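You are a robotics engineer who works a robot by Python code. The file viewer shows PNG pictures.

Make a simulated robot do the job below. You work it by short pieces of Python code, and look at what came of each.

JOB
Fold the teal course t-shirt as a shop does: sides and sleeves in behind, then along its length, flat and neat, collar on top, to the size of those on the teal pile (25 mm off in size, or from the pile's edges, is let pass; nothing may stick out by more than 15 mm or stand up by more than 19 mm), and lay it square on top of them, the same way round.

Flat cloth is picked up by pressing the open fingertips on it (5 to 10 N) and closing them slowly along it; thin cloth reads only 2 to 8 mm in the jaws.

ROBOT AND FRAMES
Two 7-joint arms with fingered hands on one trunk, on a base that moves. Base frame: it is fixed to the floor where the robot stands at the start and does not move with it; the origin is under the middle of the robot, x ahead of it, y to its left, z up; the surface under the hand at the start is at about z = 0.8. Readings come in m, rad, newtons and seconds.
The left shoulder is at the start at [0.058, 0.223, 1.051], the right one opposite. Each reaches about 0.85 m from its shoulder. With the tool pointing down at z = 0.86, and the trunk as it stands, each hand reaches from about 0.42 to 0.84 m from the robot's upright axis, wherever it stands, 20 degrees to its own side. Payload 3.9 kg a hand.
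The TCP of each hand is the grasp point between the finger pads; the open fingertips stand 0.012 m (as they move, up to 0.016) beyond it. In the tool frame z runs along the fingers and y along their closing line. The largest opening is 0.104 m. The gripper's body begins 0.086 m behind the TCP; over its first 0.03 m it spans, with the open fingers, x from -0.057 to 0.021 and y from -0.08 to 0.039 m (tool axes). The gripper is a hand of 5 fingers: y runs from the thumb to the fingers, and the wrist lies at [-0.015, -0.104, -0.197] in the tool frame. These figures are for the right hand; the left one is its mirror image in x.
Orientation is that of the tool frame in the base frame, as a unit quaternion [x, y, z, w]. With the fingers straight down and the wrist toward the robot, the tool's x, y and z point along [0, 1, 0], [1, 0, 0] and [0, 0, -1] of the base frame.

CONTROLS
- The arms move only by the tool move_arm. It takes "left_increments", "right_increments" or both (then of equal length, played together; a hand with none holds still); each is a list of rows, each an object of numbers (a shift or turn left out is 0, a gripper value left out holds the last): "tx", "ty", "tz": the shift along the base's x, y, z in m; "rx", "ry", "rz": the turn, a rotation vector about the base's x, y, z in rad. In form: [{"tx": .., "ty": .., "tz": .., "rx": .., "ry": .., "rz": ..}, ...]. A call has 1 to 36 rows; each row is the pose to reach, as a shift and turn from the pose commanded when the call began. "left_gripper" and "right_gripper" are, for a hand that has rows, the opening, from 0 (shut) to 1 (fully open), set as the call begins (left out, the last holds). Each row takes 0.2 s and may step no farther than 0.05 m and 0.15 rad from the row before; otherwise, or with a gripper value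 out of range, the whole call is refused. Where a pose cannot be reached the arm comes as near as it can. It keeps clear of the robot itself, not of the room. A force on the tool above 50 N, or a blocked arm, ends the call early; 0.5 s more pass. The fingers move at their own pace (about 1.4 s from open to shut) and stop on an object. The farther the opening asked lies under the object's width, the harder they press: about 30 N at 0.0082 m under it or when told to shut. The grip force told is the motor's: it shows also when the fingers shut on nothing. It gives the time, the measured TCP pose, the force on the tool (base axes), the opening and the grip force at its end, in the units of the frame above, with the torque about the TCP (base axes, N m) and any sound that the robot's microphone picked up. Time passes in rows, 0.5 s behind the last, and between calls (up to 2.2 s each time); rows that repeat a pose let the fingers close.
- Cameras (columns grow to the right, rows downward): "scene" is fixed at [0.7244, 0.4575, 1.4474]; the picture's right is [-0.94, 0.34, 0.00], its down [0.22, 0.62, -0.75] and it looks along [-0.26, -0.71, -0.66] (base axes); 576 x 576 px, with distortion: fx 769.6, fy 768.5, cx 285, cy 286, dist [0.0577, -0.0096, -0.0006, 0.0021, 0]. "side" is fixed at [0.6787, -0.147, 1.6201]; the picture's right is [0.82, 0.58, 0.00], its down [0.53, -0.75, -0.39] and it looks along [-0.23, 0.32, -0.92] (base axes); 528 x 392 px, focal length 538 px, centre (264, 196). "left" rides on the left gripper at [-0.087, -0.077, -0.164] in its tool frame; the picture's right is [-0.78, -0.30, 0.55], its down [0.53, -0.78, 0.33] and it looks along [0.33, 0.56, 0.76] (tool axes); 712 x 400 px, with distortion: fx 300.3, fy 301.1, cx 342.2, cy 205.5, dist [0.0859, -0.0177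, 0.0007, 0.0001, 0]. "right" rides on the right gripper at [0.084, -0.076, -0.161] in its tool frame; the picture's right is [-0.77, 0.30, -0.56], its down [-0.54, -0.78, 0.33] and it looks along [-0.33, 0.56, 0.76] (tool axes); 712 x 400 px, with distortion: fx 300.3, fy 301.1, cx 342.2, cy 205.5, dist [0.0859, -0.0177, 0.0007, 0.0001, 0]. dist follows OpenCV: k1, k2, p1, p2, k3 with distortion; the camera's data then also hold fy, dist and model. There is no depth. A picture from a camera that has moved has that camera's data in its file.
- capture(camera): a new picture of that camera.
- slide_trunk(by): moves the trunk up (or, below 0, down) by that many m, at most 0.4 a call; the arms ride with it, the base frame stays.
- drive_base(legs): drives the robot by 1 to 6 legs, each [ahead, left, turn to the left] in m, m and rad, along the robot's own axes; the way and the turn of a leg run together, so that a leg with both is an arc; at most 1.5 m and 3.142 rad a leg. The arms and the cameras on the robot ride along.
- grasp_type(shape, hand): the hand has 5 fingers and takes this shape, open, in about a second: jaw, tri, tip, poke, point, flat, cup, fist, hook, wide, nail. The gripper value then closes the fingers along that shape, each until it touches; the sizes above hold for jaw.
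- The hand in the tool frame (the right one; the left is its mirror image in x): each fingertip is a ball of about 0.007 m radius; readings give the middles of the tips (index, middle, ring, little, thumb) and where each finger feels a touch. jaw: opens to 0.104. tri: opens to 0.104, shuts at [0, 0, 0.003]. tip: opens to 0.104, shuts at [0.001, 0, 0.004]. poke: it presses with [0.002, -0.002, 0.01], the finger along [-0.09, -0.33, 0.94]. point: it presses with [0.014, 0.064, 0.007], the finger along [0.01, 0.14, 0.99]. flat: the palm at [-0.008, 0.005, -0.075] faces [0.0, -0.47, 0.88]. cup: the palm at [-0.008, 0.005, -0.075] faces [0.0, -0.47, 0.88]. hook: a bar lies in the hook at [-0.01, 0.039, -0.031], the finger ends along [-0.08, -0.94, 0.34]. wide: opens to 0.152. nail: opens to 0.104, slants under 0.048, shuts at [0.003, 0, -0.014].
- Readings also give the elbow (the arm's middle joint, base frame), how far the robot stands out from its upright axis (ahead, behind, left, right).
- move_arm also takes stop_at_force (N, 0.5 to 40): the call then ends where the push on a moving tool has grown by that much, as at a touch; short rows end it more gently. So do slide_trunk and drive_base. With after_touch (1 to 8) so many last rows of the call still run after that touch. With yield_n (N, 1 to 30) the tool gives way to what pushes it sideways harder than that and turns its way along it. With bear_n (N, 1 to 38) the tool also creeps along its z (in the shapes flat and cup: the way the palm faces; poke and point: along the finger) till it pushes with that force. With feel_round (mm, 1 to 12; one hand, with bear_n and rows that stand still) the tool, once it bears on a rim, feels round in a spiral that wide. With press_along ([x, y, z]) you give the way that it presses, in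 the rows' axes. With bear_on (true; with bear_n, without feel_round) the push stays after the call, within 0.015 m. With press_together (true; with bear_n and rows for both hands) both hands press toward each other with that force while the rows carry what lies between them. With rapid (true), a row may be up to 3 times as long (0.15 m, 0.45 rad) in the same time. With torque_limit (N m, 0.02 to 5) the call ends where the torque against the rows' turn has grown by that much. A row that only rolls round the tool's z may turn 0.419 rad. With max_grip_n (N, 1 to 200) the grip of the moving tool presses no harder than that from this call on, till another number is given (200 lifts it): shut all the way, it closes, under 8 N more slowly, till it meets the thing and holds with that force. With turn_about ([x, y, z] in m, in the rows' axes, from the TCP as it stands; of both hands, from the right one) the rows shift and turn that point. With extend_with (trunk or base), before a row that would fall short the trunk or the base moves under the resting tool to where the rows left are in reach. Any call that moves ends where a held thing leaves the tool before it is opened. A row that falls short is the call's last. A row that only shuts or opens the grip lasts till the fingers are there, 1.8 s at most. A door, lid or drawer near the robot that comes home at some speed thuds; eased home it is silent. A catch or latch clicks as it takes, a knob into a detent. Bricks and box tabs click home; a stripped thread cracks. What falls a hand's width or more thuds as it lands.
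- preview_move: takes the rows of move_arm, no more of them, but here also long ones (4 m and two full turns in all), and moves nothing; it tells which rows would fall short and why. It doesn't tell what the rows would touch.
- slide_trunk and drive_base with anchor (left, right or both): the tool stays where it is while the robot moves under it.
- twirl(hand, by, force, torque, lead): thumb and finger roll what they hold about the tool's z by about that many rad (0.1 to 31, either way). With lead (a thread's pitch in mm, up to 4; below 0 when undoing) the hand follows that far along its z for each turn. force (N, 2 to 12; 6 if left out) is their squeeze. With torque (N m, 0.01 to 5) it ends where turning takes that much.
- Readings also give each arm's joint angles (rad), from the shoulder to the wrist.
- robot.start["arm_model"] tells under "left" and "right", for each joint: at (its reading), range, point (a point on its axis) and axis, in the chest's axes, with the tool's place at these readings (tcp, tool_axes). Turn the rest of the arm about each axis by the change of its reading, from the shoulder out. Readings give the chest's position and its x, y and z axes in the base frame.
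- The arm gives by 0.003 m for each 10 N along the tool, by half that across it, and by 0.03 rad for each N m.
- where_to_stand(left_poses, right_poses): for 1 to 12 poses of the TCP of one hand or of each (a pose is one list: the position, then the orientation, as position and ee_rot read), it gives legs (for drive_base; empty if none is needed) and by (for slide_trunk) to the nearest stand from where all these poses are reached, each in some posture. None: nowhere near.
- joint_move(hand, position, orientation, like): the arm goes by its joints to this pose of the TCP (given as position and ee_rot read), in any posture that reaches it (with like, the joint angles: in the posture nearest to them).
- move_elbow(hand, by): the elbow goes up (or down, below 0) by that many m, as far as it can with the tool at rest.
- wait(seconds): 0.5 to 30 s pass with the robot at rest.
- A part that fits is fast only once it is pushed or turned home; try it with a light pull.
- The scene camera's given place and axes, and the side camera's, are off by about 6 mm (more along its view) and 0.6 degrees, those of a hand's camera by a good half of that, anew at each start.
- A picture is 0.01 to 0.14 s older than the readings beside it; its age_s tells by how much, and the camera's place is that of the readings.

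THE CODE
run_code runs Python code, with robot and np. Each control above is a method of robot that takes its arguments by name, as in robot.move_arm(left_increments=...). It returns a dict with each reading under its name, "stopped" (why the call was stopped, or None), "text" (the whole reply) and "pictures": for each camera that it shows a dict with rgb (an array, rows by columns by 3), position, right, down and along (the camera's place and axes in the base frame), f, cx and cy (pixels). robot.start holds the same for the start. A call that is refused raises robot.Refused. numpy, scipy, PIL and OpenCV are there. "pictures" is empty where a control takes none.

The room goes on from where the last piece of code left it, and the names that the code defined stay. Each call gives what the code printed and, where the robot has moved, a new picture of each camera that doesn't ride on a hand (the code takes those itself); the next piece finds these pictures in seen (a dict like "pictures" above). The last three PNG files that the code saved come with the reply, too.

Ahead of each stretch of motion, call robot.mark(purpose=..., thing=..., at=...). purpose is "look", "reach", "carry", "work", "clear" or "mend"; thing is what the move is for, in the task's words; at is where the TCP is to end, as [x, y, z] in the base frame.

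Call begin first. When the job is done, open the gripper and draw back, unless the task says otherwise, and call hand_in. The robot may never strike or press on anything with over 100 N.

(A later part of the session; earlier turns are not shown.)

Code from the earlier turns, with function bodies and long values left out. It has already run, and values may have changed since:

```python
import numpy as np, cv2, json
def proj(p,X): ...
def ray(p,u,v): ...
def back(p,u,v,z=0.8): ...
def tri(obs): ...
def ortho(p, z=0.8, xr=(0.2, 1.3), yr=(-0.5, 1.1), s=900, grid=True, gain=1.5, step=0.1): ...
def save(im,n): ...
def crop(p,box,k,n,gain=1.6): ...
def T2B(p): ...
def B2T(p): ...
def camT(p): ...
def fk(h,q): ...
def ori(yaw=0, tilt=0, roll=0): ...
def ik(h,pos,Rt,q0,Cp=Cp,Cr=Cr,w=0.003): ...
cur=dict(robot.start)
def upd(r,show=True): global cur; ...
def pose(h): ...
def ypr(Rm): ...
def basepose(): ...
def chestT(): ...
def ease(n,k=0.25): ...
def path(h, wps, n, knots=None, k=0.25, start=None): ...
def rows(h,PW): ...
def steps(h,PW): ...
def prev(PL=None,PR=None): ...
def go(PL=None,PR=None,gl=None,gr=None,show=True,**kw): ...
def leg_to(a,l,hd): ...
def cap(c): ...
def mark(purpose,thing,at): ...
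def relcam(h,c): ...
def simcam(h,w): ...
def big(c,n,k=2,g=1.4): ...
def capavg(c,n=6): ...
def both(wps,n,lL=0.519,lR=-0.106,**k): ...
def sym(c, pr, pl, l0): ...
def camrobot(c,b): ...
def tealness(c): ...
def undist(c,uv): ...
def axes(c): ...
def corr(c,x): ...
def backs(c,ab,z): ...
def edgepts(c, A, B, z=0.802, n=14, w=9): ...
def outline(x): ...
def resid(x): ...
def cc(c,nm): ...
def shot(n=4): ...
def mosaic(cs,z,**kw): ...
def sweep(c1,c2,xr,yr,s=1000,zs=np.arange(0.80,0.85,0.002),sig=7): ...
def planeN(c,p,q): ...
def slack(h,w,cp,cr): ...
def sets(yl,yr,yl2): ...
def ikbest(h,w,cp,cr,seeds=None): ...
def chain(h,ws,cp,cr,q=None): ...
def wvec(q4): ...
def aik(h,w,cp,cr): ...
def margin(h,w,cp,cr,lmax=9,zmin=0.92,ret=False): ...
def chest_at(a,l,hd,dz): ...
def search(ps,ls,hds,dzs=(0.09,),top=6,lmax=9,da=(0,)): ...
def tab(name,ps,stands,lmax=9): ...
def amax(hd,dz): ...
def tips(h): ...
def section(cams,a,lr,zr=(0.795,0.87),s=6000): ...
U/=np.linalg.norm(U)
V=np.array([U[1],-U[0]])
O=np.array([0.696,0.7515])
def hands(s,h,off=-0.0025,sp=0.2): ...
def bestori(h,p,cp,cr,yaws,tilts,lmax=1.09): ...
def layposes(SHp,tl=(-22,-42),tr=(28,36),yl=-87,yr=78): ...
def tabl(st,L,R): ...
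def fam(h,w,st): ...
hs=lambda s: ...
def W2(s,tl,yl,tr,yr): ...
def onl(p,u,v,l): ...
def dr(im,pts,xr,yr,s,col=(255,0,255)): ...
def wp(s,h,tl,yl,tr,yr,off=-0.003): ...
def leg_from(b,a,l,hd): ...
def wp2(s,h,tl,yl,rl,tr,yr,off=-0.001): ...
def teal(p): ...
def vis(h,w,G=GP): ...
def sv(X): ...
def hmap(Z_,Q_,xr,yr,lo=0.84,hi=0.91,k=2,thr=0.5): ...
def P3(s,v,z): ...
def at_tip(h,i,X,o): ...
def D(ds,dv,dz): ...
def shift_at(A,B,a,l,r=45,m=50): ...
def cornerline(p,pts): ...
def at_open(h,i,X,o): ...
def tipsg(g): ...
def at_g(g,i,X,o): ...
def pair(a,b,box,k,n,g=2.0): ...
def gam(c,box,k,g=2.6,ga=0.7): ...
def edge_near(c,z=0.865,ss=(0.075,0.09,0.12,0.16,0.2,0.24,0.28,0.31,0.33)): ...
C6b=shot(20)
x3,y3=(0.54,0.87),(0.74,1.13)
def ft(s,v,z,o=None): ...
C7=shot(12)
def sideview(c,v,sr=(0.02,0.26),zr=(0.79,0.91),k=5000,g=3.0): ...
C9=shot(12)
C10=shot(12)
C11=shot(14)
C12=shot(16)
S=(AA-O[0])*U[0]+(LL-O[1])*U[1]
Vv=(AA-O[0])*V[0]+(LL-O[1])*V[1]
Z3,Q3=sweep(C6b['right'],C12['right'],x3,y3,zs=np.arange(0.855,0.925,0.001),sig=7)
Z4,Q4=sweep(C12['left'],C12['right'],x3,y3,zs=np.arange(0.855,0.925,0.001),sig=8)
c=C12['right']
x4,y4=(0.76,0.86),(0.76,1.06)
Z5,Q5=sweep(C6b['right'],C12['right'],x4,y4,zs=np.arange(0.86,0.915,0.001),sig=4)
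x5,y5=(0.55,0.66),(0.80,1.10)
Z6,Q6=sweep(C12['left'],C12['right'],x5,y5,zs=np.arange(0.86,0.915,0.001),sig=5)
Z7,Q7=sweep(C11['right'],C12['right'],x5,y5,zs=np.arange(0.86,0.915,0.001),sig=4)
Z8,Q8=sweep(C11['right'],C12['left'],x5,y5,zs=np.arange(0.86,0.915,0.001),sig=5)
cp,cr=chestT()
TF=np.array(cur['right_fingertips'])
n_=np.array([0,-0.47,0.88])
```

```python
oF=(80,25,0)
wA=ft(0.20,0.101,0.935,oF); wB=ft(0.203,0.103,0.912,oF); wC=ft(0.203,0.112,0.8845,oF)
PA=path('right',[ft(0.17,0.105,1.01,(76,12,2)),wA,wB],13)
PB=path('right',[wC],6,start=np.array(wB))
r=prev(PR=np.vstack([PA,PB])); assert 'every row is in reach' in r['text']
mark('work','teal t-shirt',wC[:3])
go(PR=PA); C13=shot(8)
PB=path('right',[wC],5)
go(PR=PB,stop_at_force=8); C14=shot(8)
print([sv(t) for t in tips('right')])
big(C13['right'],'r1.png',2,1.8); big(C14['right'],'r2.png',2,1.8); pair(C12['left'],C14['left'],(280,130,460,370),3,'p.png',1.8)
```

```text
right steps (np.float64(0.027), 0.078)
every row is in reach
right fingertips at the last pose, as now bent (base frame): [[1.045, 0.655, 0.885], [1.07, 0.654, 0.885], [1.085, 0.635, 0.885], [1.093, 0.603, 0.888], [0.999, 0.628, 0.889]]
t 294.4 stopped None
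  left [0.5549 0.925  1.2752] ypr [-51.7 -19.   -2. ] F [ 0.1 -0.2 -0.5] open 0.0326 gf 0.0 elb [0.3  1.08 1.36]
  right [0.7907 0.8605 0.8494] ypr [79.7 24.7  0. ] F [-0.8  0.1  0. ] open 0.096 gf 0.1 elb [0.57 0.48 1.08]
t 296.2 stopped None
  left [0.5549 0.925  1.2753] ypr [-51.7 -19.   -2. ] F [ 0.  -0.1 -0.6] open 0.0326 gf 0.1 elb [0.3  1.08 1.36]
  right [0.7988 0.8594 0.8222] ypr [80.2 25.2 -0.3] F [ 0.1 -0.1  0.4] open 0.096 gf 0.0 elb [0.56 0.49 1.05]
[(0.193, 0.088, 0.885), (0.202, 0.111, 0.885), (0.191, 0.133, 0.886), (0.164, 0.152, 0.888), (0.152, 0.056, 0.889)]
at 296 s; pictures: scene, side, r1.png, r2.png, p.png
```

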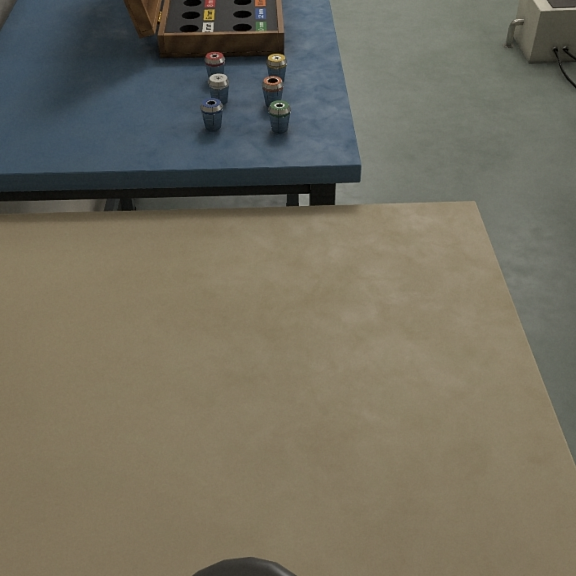

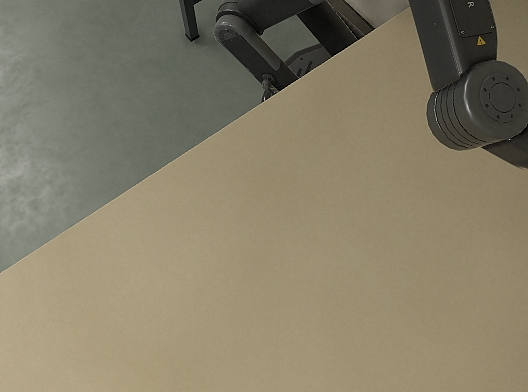

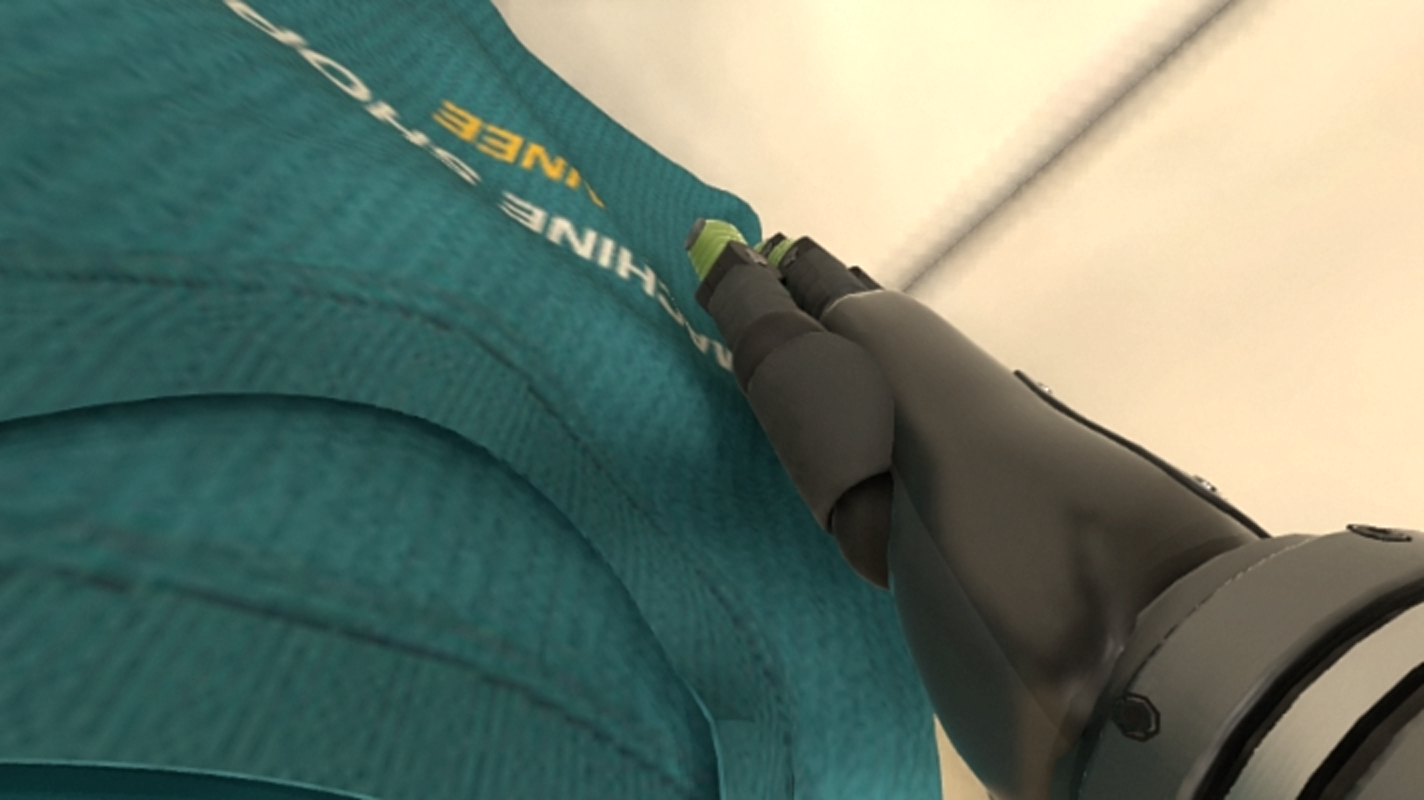

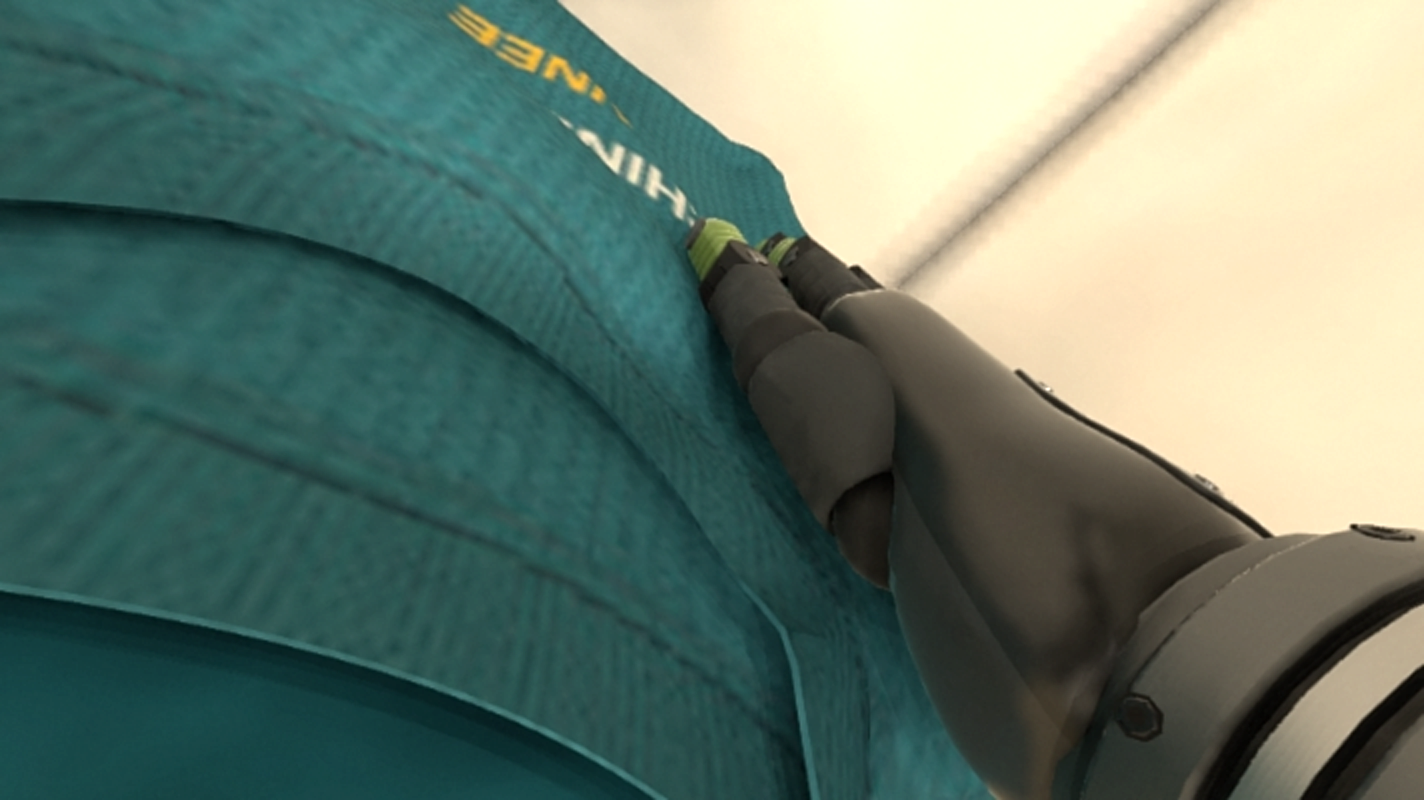

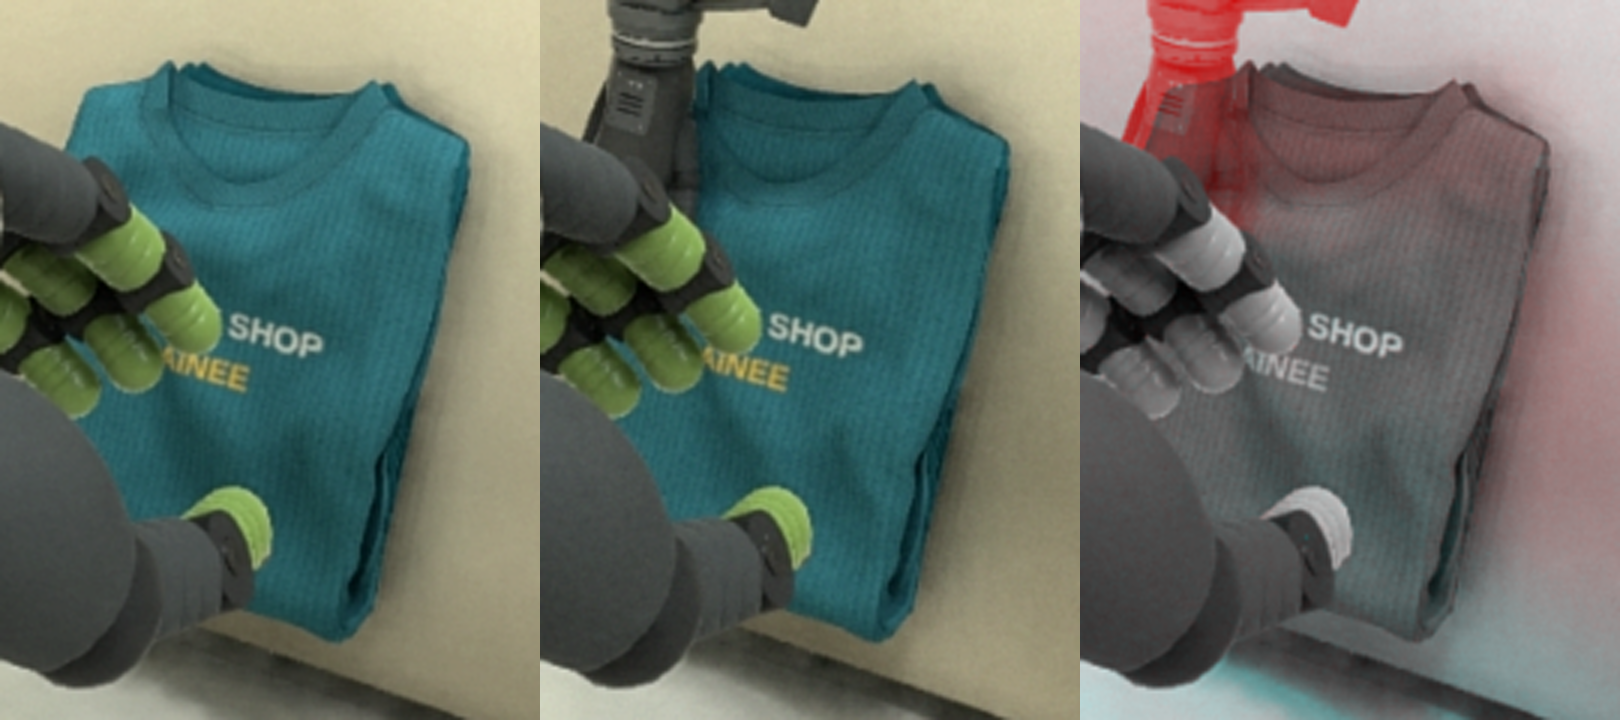

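```python
def crossview(c,s,vr=(-0.16,0.16),zr=(0.85,0.925),k=4200,g=2.2):
    vs=np.arange(vr[0],vr[1],1/k); zs=np.arange(zr[1],zr[0],-1/k)
    X=np.zeros((len(zs),len(vs),3)); X[...,:2]=O+vs[None,:,None]*V+s*U; X[...,2]=zs[:,None]
    q=proj(c,X).astype(np.float32); im=cv2.remap(c['rgb'],q[...,0],q[...,1],cv2.INTER_CUBIC)
    im=(np.clip(im*g/255,0,1)**0.8*255).astype(np.uint8)
    for z in np.arange(0.86,0.921,0.01):
        r=int((zr[1]-z)*k); cv2.putText(im,f'{z:.2f}',(2,r+4),0,0.45,(255,0,0),1)
        for x in range(60,im.shape[1],60): cv2.line(im,(x-3,r),(x+3,r),(255,0,0),1)
    for v in np.arange(-0.14,0.15,0.02): cv2.putText(im,f'{v:.2f}',(int((v-vr[0])*k)-15,12),0,0.45,(255,0,0),1)
    return im
save(np.vstack([crossview(c['right'],0.335) for c in (C13,C14,C12)]),'s.png')
wC=ft(0.203,0.114,0.880,oF)
mark('work','teal t-shirt',wC[:3])
go(PR=path('right',[wC],3),stop_at_force=8)
print([sv(t) for t in tips('right')])
```

```text
t 297.6 stopped None
  left [0.5548 0.9249 1.2753] ypr [-51.7 -19.   -2. ] F [ 0.   0.  -0.6] open 0.0326 gf 0.1 elb [0.3  1.08 1.36]
  right [0.8016 0.8598 0.8182] ypr [79.9 25.2  0.3] F [-0.6  0.   1. ] open 0.096 gf 0.1 elb [0.56 0.5  1.05]
[(0.194, 0.091, 0.881), (0.204, 0.114, 0.882), (0.191, 0.135, 0.883), (0.165, 0.156, 0.884), (0.152, 0.06, 0.885)]
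at 298 s; pictures: scene, side, s.png
```

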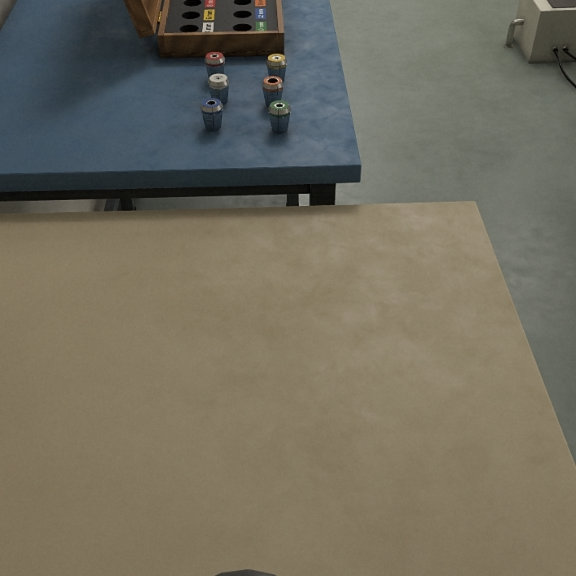

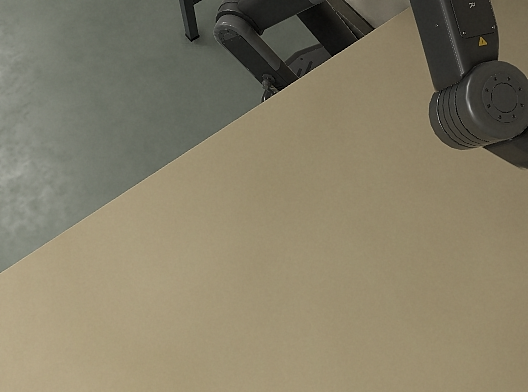

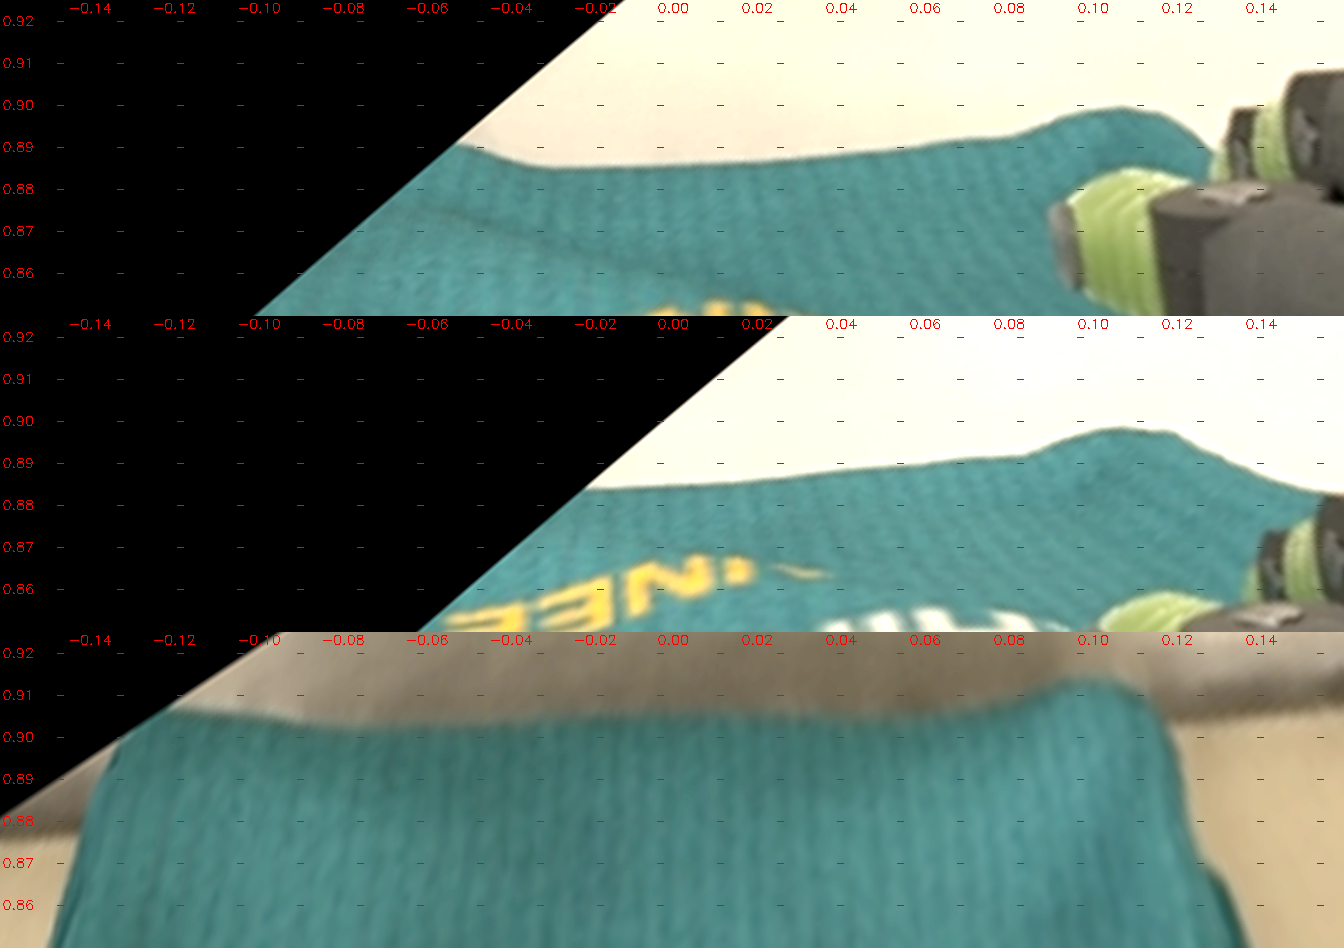

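```python
wC=ft(0.203,0.115,0.873,oF)
go(PR=path('right',[wC],3),stop_at_force=4)
print([sv(t) for t in tips('right')])
oG=(80,24,0)
wU=ft(0.203,0.115,0.915,oF); wV=ft(0.29,0.105,0.925,oG); wW=ft(0.36,0.098,0.912,oG)
cp,cr=chestT()
print([round(float(margin('right',w,cp,cr)),2) for w in (wU,wV,wW,ft(0.36,0.104,0.878,oG))],P3(0.37,0.1,0.9))
PA=path('right',[wU,wV,wW],10)
r=prev(PR=np.vstack([PA,path('right',[ft(0.36,0.104,0.875,oG)],4,start=np.array(wW))]))
```

```text
t 298.9 stopped None
  left [0.5545 0.9248 1.2754] ypr [-51.7 -19.   -2. ] F [ 0.1 -0.2 -0.5] open 0.0326 gf 0.1 elb [0.3  1.08 1.36]
  right [0.8021 0.8589 0.8108] ypr [80.2 25.2  0.1] F [-0.7  0.6  3.7] open 0.0 gf 0.1 elb [0.56 0.5  1.05]
[(0.194, 0.092, 0.875), (0.202, 0.115, 0.874), (0.191, 0.137, 0.874), (0.164, 0.156, 0.876), (0.151, 0.059, 0.878)]
[0.5, 0.47, 0.37, 0.3] [0.82674068 1.11178721 0.9       ]
right steps (np.float64(0.031), 0.007)
every row is in reach
right fingertips at the last pose, as now bent (base frame): [[1.097, 0.804, 0.872], [1.122, 0.803, 0.872], [1.137, 0.784, 0.872], [1.145, 0.751, 0.875], [1.05, 0.776, 0.876]]
at 299 s; pictures: scene, side
```

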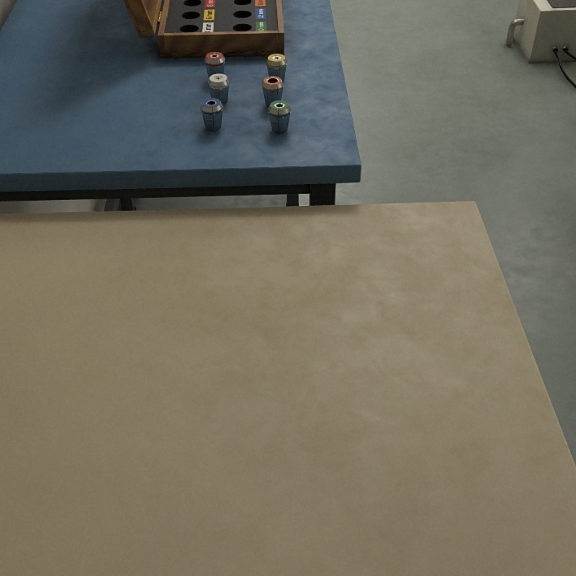

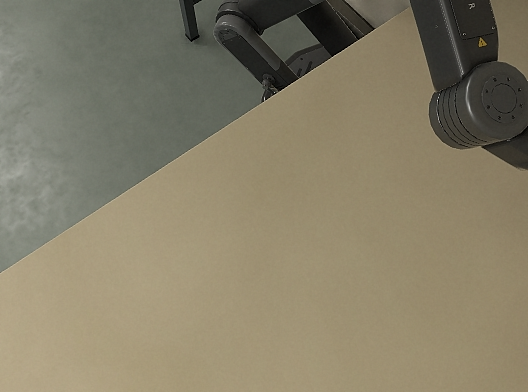

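```python
oG=(80,18,0)
wU=ft(0.203,0.115,0.912,(80,24,0)); wV=ft(0.28,0.106,0.926,(80,20,0)); wW=ft(0.347,0.099,0.910,oG); wX=ft(0.347,0.104,0.875,oG)
PA=path('right',[wU,wV,wW],11)
r=prev(PR=np.vstack([PA,path('right',[wX],4,start=np.array(wW))])); assert 'every row is in reach' in r['text']
mark('work','teal t-shirt',wX[:3])
go(PR=PA); C15=shot(6)
go(PR=path('right',[wX],5),stop_at_force=4)
print([sv(t) for t in tips('right')])
C16=shot(8)
big(C15['right'],'r1.png',2,1.8); big(C16['right'],'r2.png',2,1.8); pair(C12['left'],C16['left'],(280,130,460,370),3,'p.png',1.8)
```

```text
right steps (np.float64(0.026), 0.021)
every row is in reach
right fingertips at the last pose, as now bent (base frame): [[1.092, 0.791, 0.873], [1.117, 0.791, 0.872], [1.132, 0.772, 0.873], [1.14, 0.74, 0.879], [1.045, 0.765, 0.882]]
t 302.2 stopped None
  left [0.5549 0.9247 1.2753] ypr [-51.7 -19.   -2. ] F [ 0.2 -0.3 -0.4] open 0.0326 gf 0.0 elb [0.3  1.08 1.36]
  right [0.7974 0.9962 0.856 ] ypr [79.6 17.6 -0.3] F [ 0.1 -0.1  0.3] open 0.0 gf 0.2 elb [0.6  0.61 1.09]
t 304.2 stopped None
  left [0.5548 0.9248 1.2753] ypr [-51.7 -19.   -2. ] F [ 0.3 -0.1 -0.4] open 0.0326 gf 0.1 elb [0.3  1.08 1.36]
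  right [0.8019 0.9976 0.8232] ypr [80.3 18.  -0. ] F [-0.2  0.2  1.3] open 0.0 gf 0.0 elb [0.59 0.62 1.06]
[(0.339, 0.08, 0.876), (0.348, 0.103, 0.876), (0.337, 0.124, 0.877), (0.31, 0.145, 0.882), (0.297, 0.047, 0.886)]
at 304 s; pictures: scene, side, r1.png, r2.png, p.png
```

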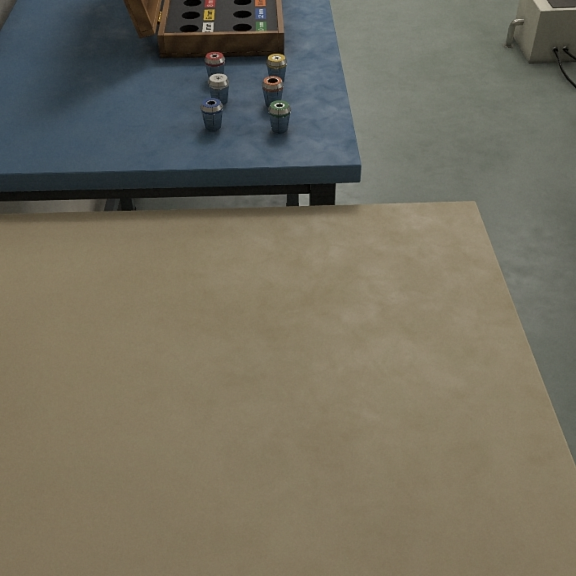

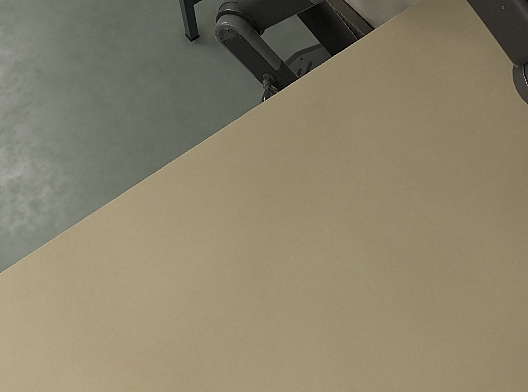

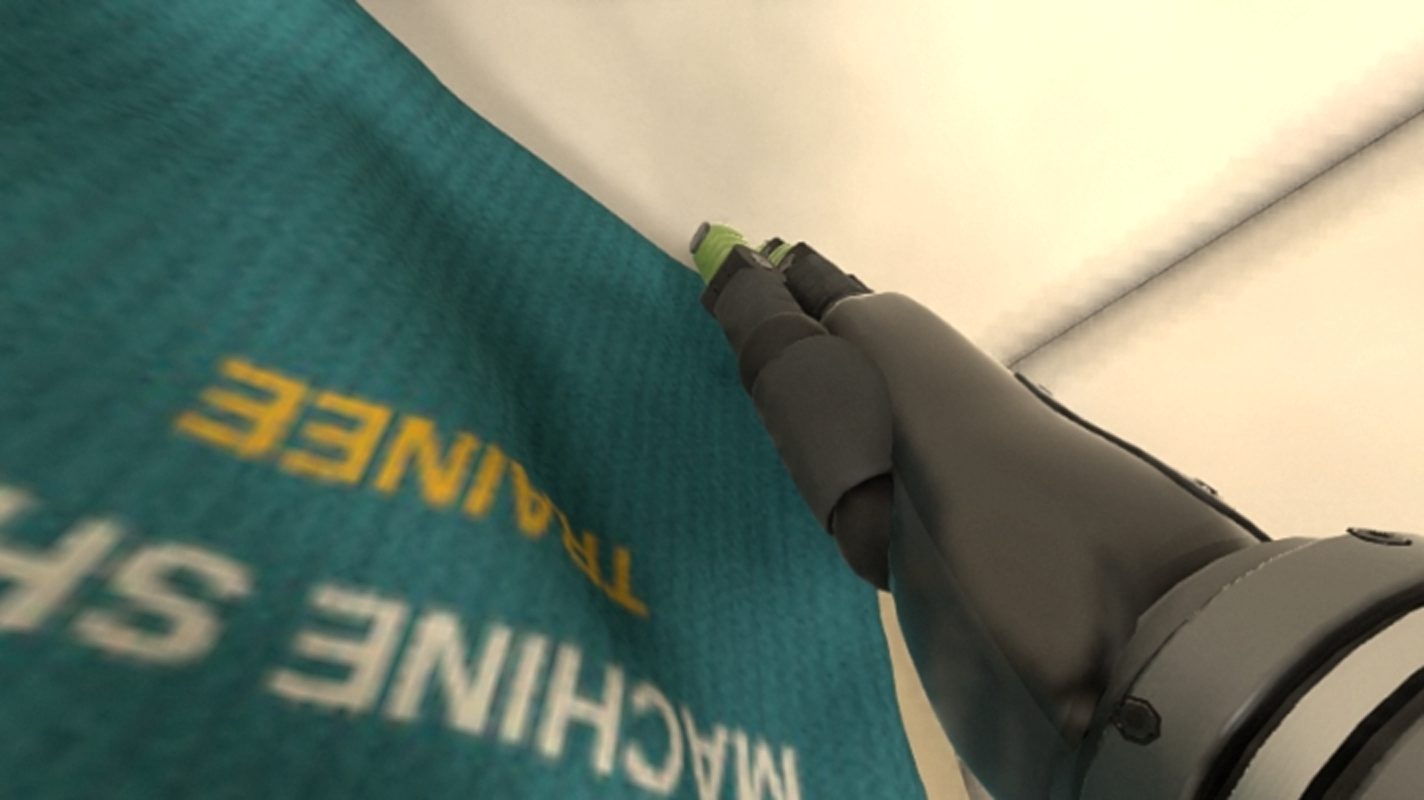

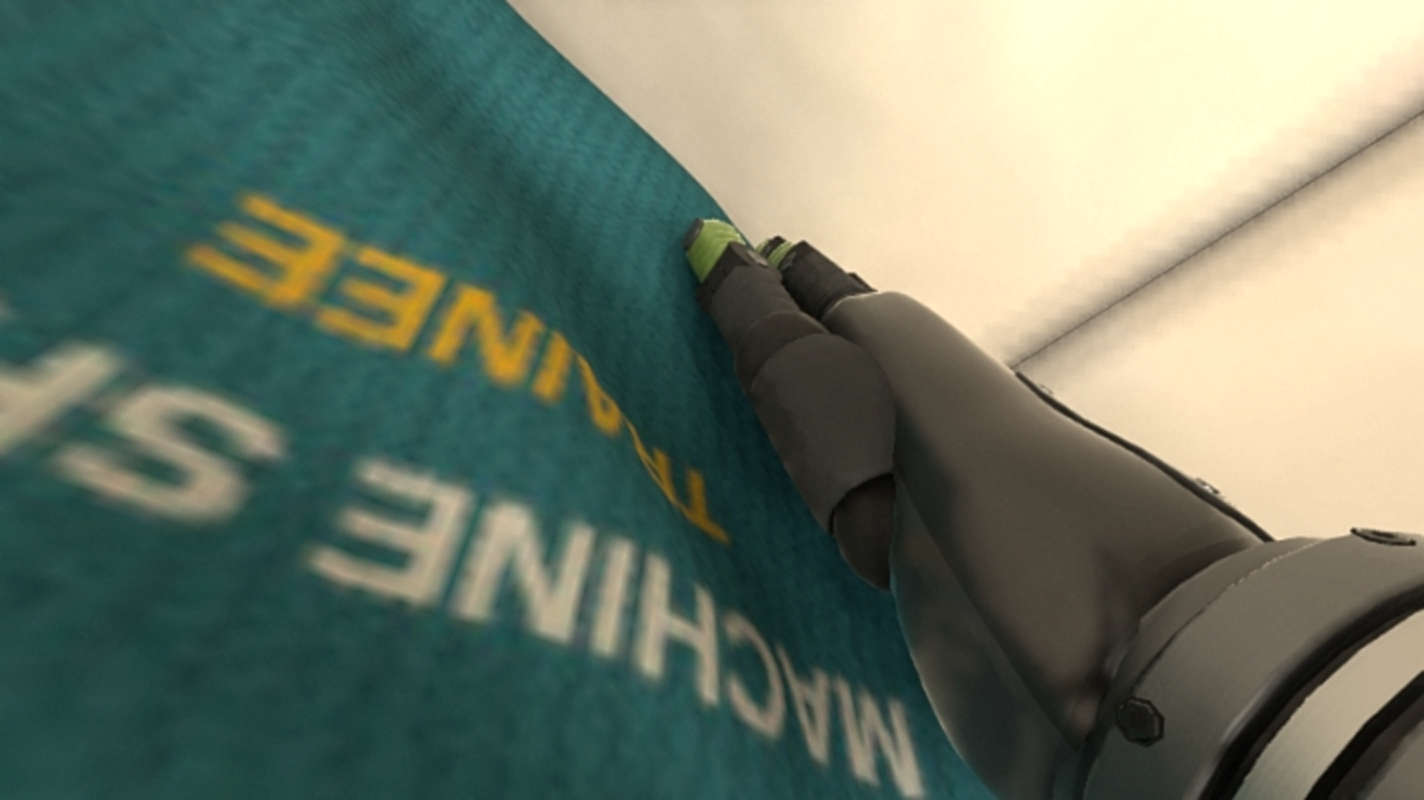

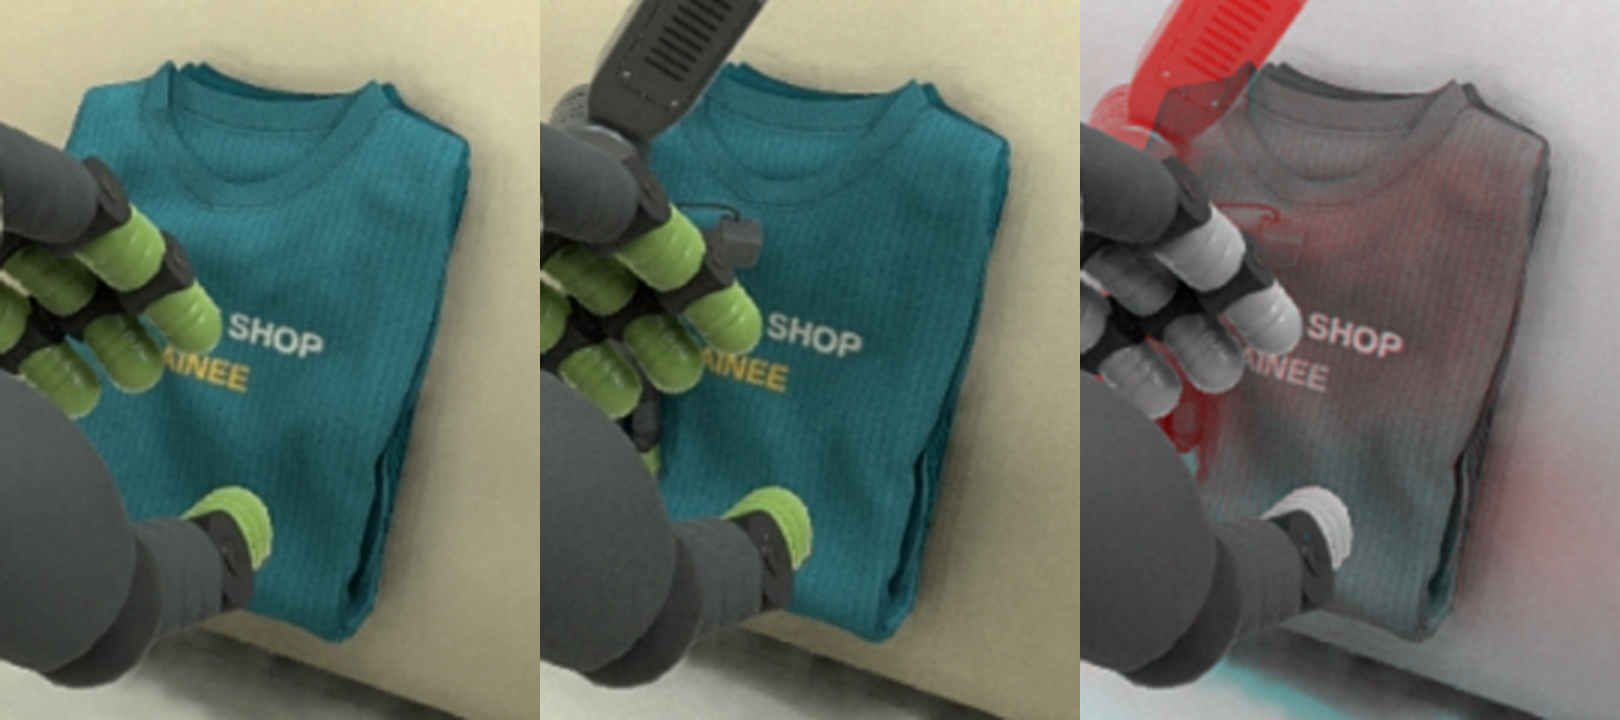

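```python
oH=(80,22,0)
wU=ft(0.347,0.104,0.912,oG); wV=ft(0.34,0.0,0.935,(80,20,0)); wW=ft(0.335,-0.096,0.912,oH); wX=ft(0.335,-0.103,0.876,oH)
PA=path('right',[wU,wV,wW],13)
cp,cr=chestT(); print([round(float(margin('right',w,cp,cr)),2) for w in (wU,wV,wW,wX)])
r=prev(PR=np.vstack([PA,path('right',[wX],4,start=np.array(wW))])); assert 'every row is in reach' in r['text']
mark('work','teal t-shirt',wX[:3])
go(PR=PA); C17=shot(8)
big(C17['right'],'r1.png',2,1.8)
save(np.vstack([crossview(C17['right'],0.335),crossview(C15['right'],0.335)]),'s.png')
go(PR=path('right',[wX],5),stop_at_force=4)
print([sv(t) for t in tips('right')])
C18=shot(8); pair(C12['left'],C18['left'],(280,130,460,370),3,'p.png',1.8)
```

```text
[0.39, 0.67, 0.67, 0.72]
right steps (np.float64(0.03), 0.01)
every row is in reach
right fingertips at the last pose, as now bent (base frame): [[0.894, 0.858, 0.875], [0.92, 0.858, 0.874], [0.934, 0.839, 0.875], [0.943, 0.806, 0.879], [0.848, 0.832, 0.881]]
t 307.8 stopped None
  left [0.5549 0.9246 1.2751] ypr [-51.7 -19.   -2. ] F [ 0.4 -0.2 -0.7] open 0.0326 gf 0.0 elb [0.3  1.08 1.36]
  right [0.6017 1.0045 0.8521] ypr [79.9 21.9 -0.1] F [-0.1  0.2  0.1] open 0.0 gf 0.0 elb [0.6  0.64 1.23]
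t 309.7 stopped None
  left [0.5548 0.925  1.2752] ypr [-51.7 -19.   -2. ] F [ 0.1  0.  -0.2] open 0.0326 gf 0.0 elb [0.3  1.08 1.36]
  right [0.5951 1.006  0.8188] ypr [79.8 22.2 -0.1] F [ 0.3 -0.   2.1] open 0.0 gf 0.0 elb [0.61 0.63 1.19]
[(0.326, -0.127, 0.881), (0.335, -0.103, 0.878), (0.324, -0.083, 0.878), (0.296, -0.062, 0.882), (0.283, -0.16, 0.884)]
at 310 s; pictures: scene, side, r1.png, s.png, p.png
```

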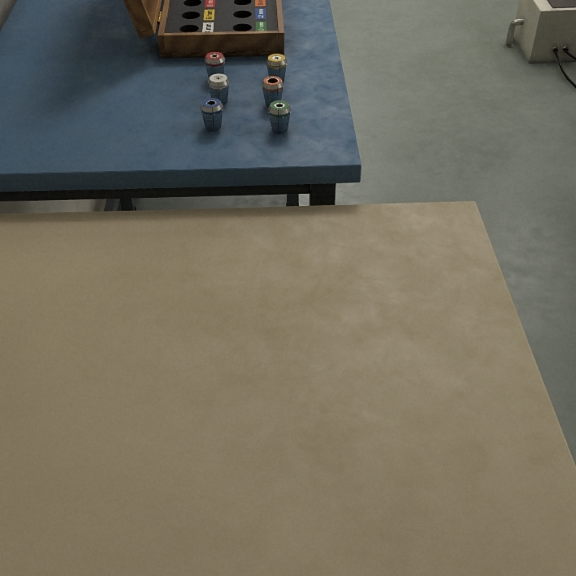

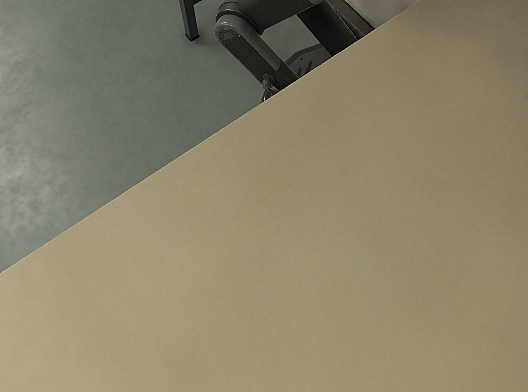

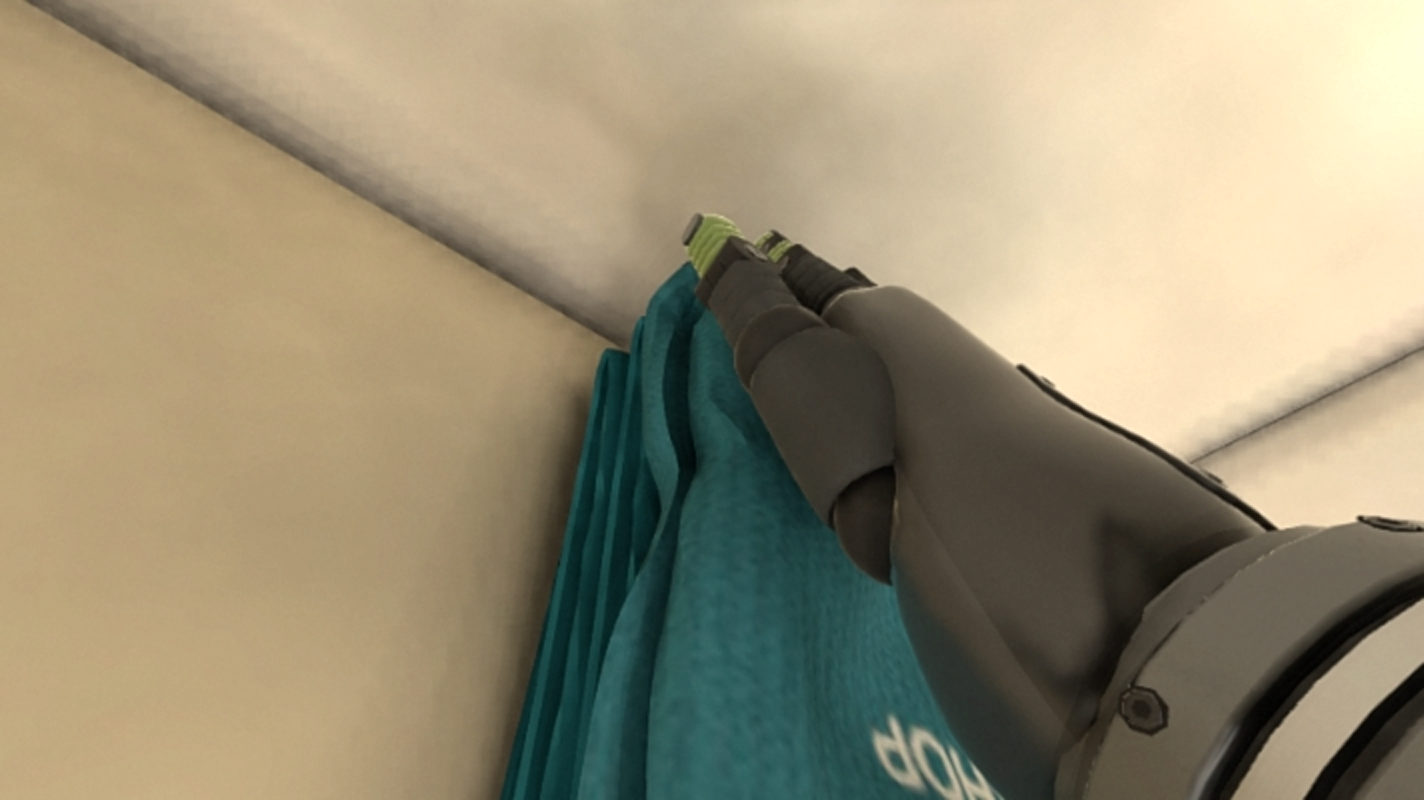

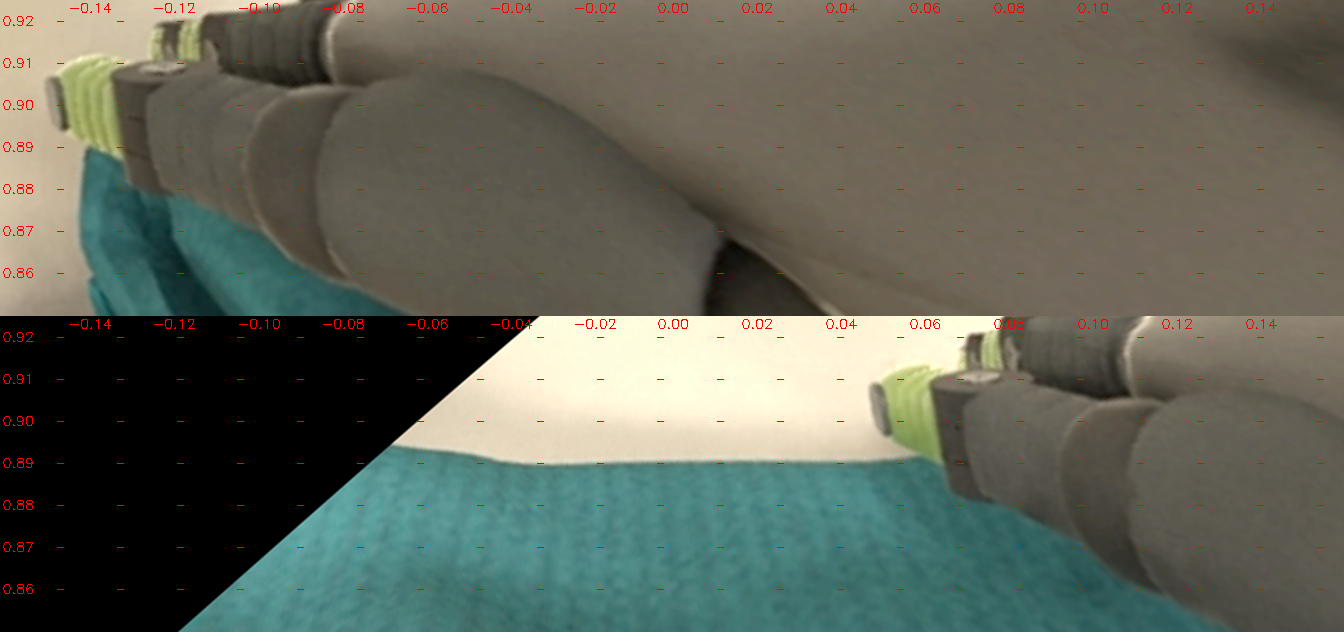

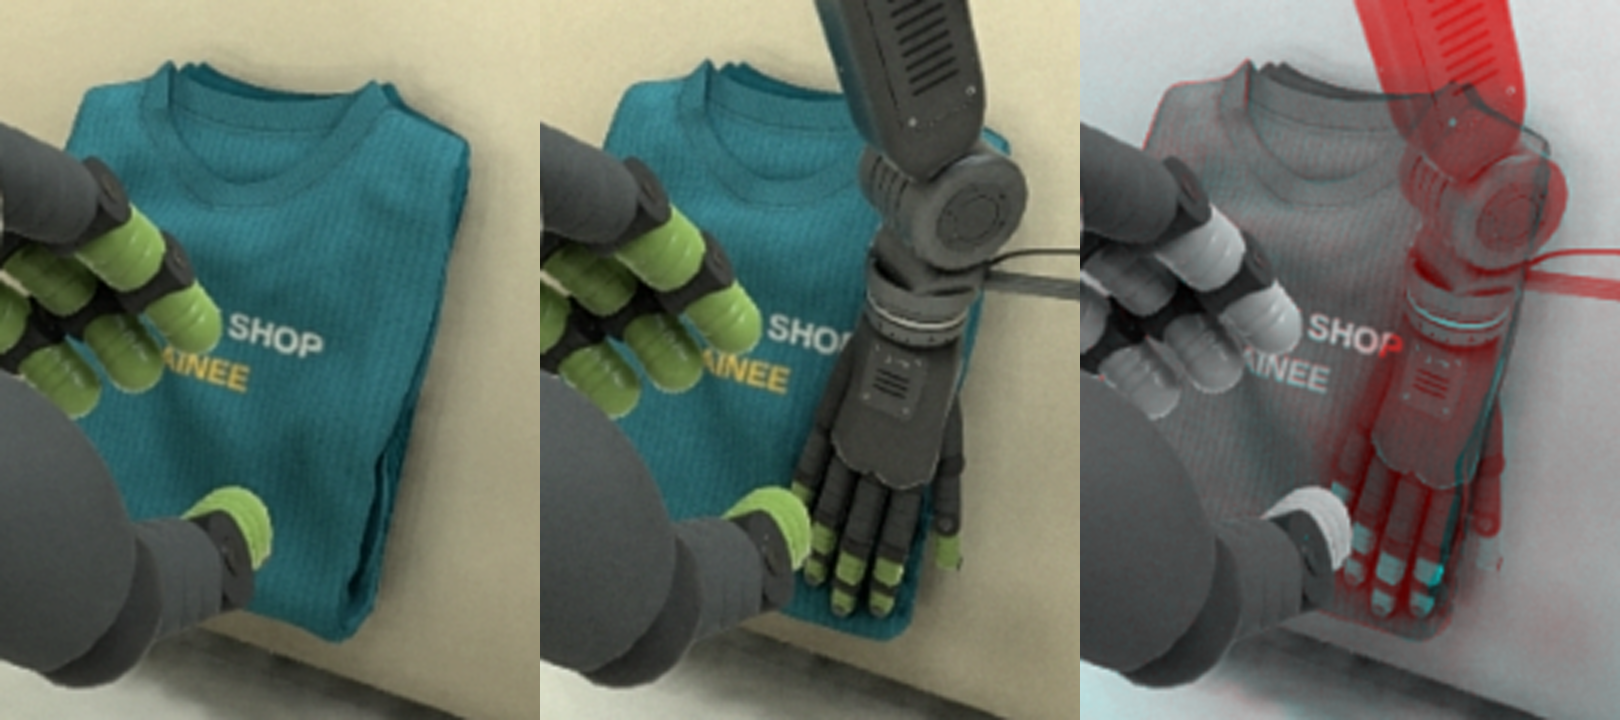

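```python
cp,cr=chestT()
Gt=np.array([P3(s,v,0.90) for s in (0.06,0.13,0.24,0.34) for v in (-0.125,0,0.125)])
res=[]
for s in (-0.1,-0.05,0,0.05,0.1):
  for v in (-0.2,-0.1,0,0.1,0.18):
    for z in (0.925,):
      for yaw in (30,45,60,75,90):
        for tilt in (10,20,30):
          for roll in (-15,0,15):
            w=ft(s,v,z,(yaw,tilt,roll))
            vf,cam=vis('right',w,Gt)
            if vf>0.9:
                m=margin('right',w,cp,cr)
                if m>0.2: res.append((round(float(vf),2),round(float(cam[2]),3),(s,v,z,yaw,tilt,roll),round(float(m),2),sv(cam)))
res.sort(key=lambda x:(-x[0],x[1]))
for r_ in res[:30]: print(r_)
```

```text
(1.0, 0.971, (-0.1, -0.1, 0.925, 45, 30, 15), 0.24, (-0.246, -0.296, 0.971))
(1.0, 0.971, (-0.1, 0, 0.925, 60, 30, 15), 0.43, (-0.292, -0.152, 0.971))
(1.0, 0.971, (-0.1, 0.1, 0.925, 75, 30, 15), 0.37, (-0.325, 0.003, 0.971))
(1.0, 0.971, (-0.05, 0.1, 0.925, 75, 30, 15), 0.43, (-0.275, 0.003, 0.971))
(1.0, 1.012, (-0.1, -0.2, 0.925, 75, 20, 15), 0.27, (-0.313, -0.295, 1.012))
(1.0, 1.012, (-0.1, -0.1, 0.925, 60, 20, 15), 0.31, (-0.281, -0.247, 1.012))
(1.0, 1.012, (-0.1, -0.1, 0.925, 75, 20, 15), 0.39, (-0.313, -0.195, 1.012))
(1.0, 1.012, (-0.1, -0.1, 0.925, 90, 20, 15), 0.5, (-0.33, -0.136, 1.012))
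(1.0, 1.012, (-0.1, 0, 0.925, 75, 20, 15), 0.56, (-0.313, -0.095, 1.012))
(1.0, 1.012, (-0.1, 0, 0.925, 90, 20, 15), 0.5, (-0.33, -0.036, 1.012))
(1.0, 1.012, (-0.05, -0.1, 0.925, 60, 20, 15), 0.28, (-0.231, -0.247, 1.012))
(1.0, 1.012, (-0.05, 0.1, 0.925, 90, 20, 15), 0.23, (-0.28, 0.064, 1.012))
(1.0, 1.05, (-0.1, -0.2, 0.925, 75, 10, 15), 0.21, (-0.295, -0.292, 1.05))
(1.0, 1.05, (-0.1, -0.2, 0.925, 90, 10, 15), 0.35, (-0.312, -0.238, 1.05))
(1.0, 1.05, (-0.1, -0.1, 0.925, 90, 10, 15), 0.47, (-0.312, -0.138, 1.05))
(1.0, 1.05, (-0.05, -0.2, 0.925, 90, 10, 15), 0.29, (-0.262, -0.238, 1.05))
(1.0, 1.05, (-0.05, -0.1, 0.925, 90, 10, 15), 0.57, (-0.262, -0.138, 1.05))
(0.92, 0.954, (-0.1, 0, 0.925, 75, 30, 0), 0.45, (-0.308, -0.134, 0.954))
(0.92, 0.971, (-0.1, -0.1, 0.925, 60, 30, 15), 0.29, (-0.292, -0.252, 0.971))
(0.92, 0.971, (-0.1, 0, 0.925, 75, 30, 15), 0.5, (-0.325, -0.097, 0.971))
(0.92, 0.971, (-0.05, 0, 0.925, 45, 30, 15), 0.36, (-0.196, -0.196, 0.971))
(0.92, 0.971, (-0.05, 0, 0.925, 60, 30, 15), 0.47, (-0.242, -0.152, 0.971))
(0.92, 0.971, (0, 0.1, 0.925, 75, 30, 15), 0.47, (-0.225, 0.003, 0.971))
(0.92, 0.971, (0.05, 0.1, 0.925, 75, 30, 15), 0.49, (-0.175, 0.003, 0.971))
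(0.92, 1.012, (-0.1, -0.2, 0.925, 90, 20, 15), 0.35, (-0.33, -0.236, 1.012))
(0.92, 1.012, (-0.05, -0.2, 0.925, 75, 20, 15), 0.21, (-0.263, -0.295, 1.012))
(0.92, 1.012, (-0.05, -0.1, 0.925, 75, 20, 15), 0.42, (-0.263, -0.195, 1.012))
(0.92, 1.012, (-0.05, -0.1, 0.925, 90, 20, 15), 0.56, (-0.28, -0.136, 1.012))
(0.92, 1.012, (-0.05, 0, 0.925, 60, 20, 15), 0.48, (-0.231, -0.147, 1.012))
(0.92, 1.012, (-0.05, 0, 0.925, 75, 20, 15), 0.61, (-0.263, -0.095, 1.012))
at 310 s; pictures: none, as the robot has not moved
```

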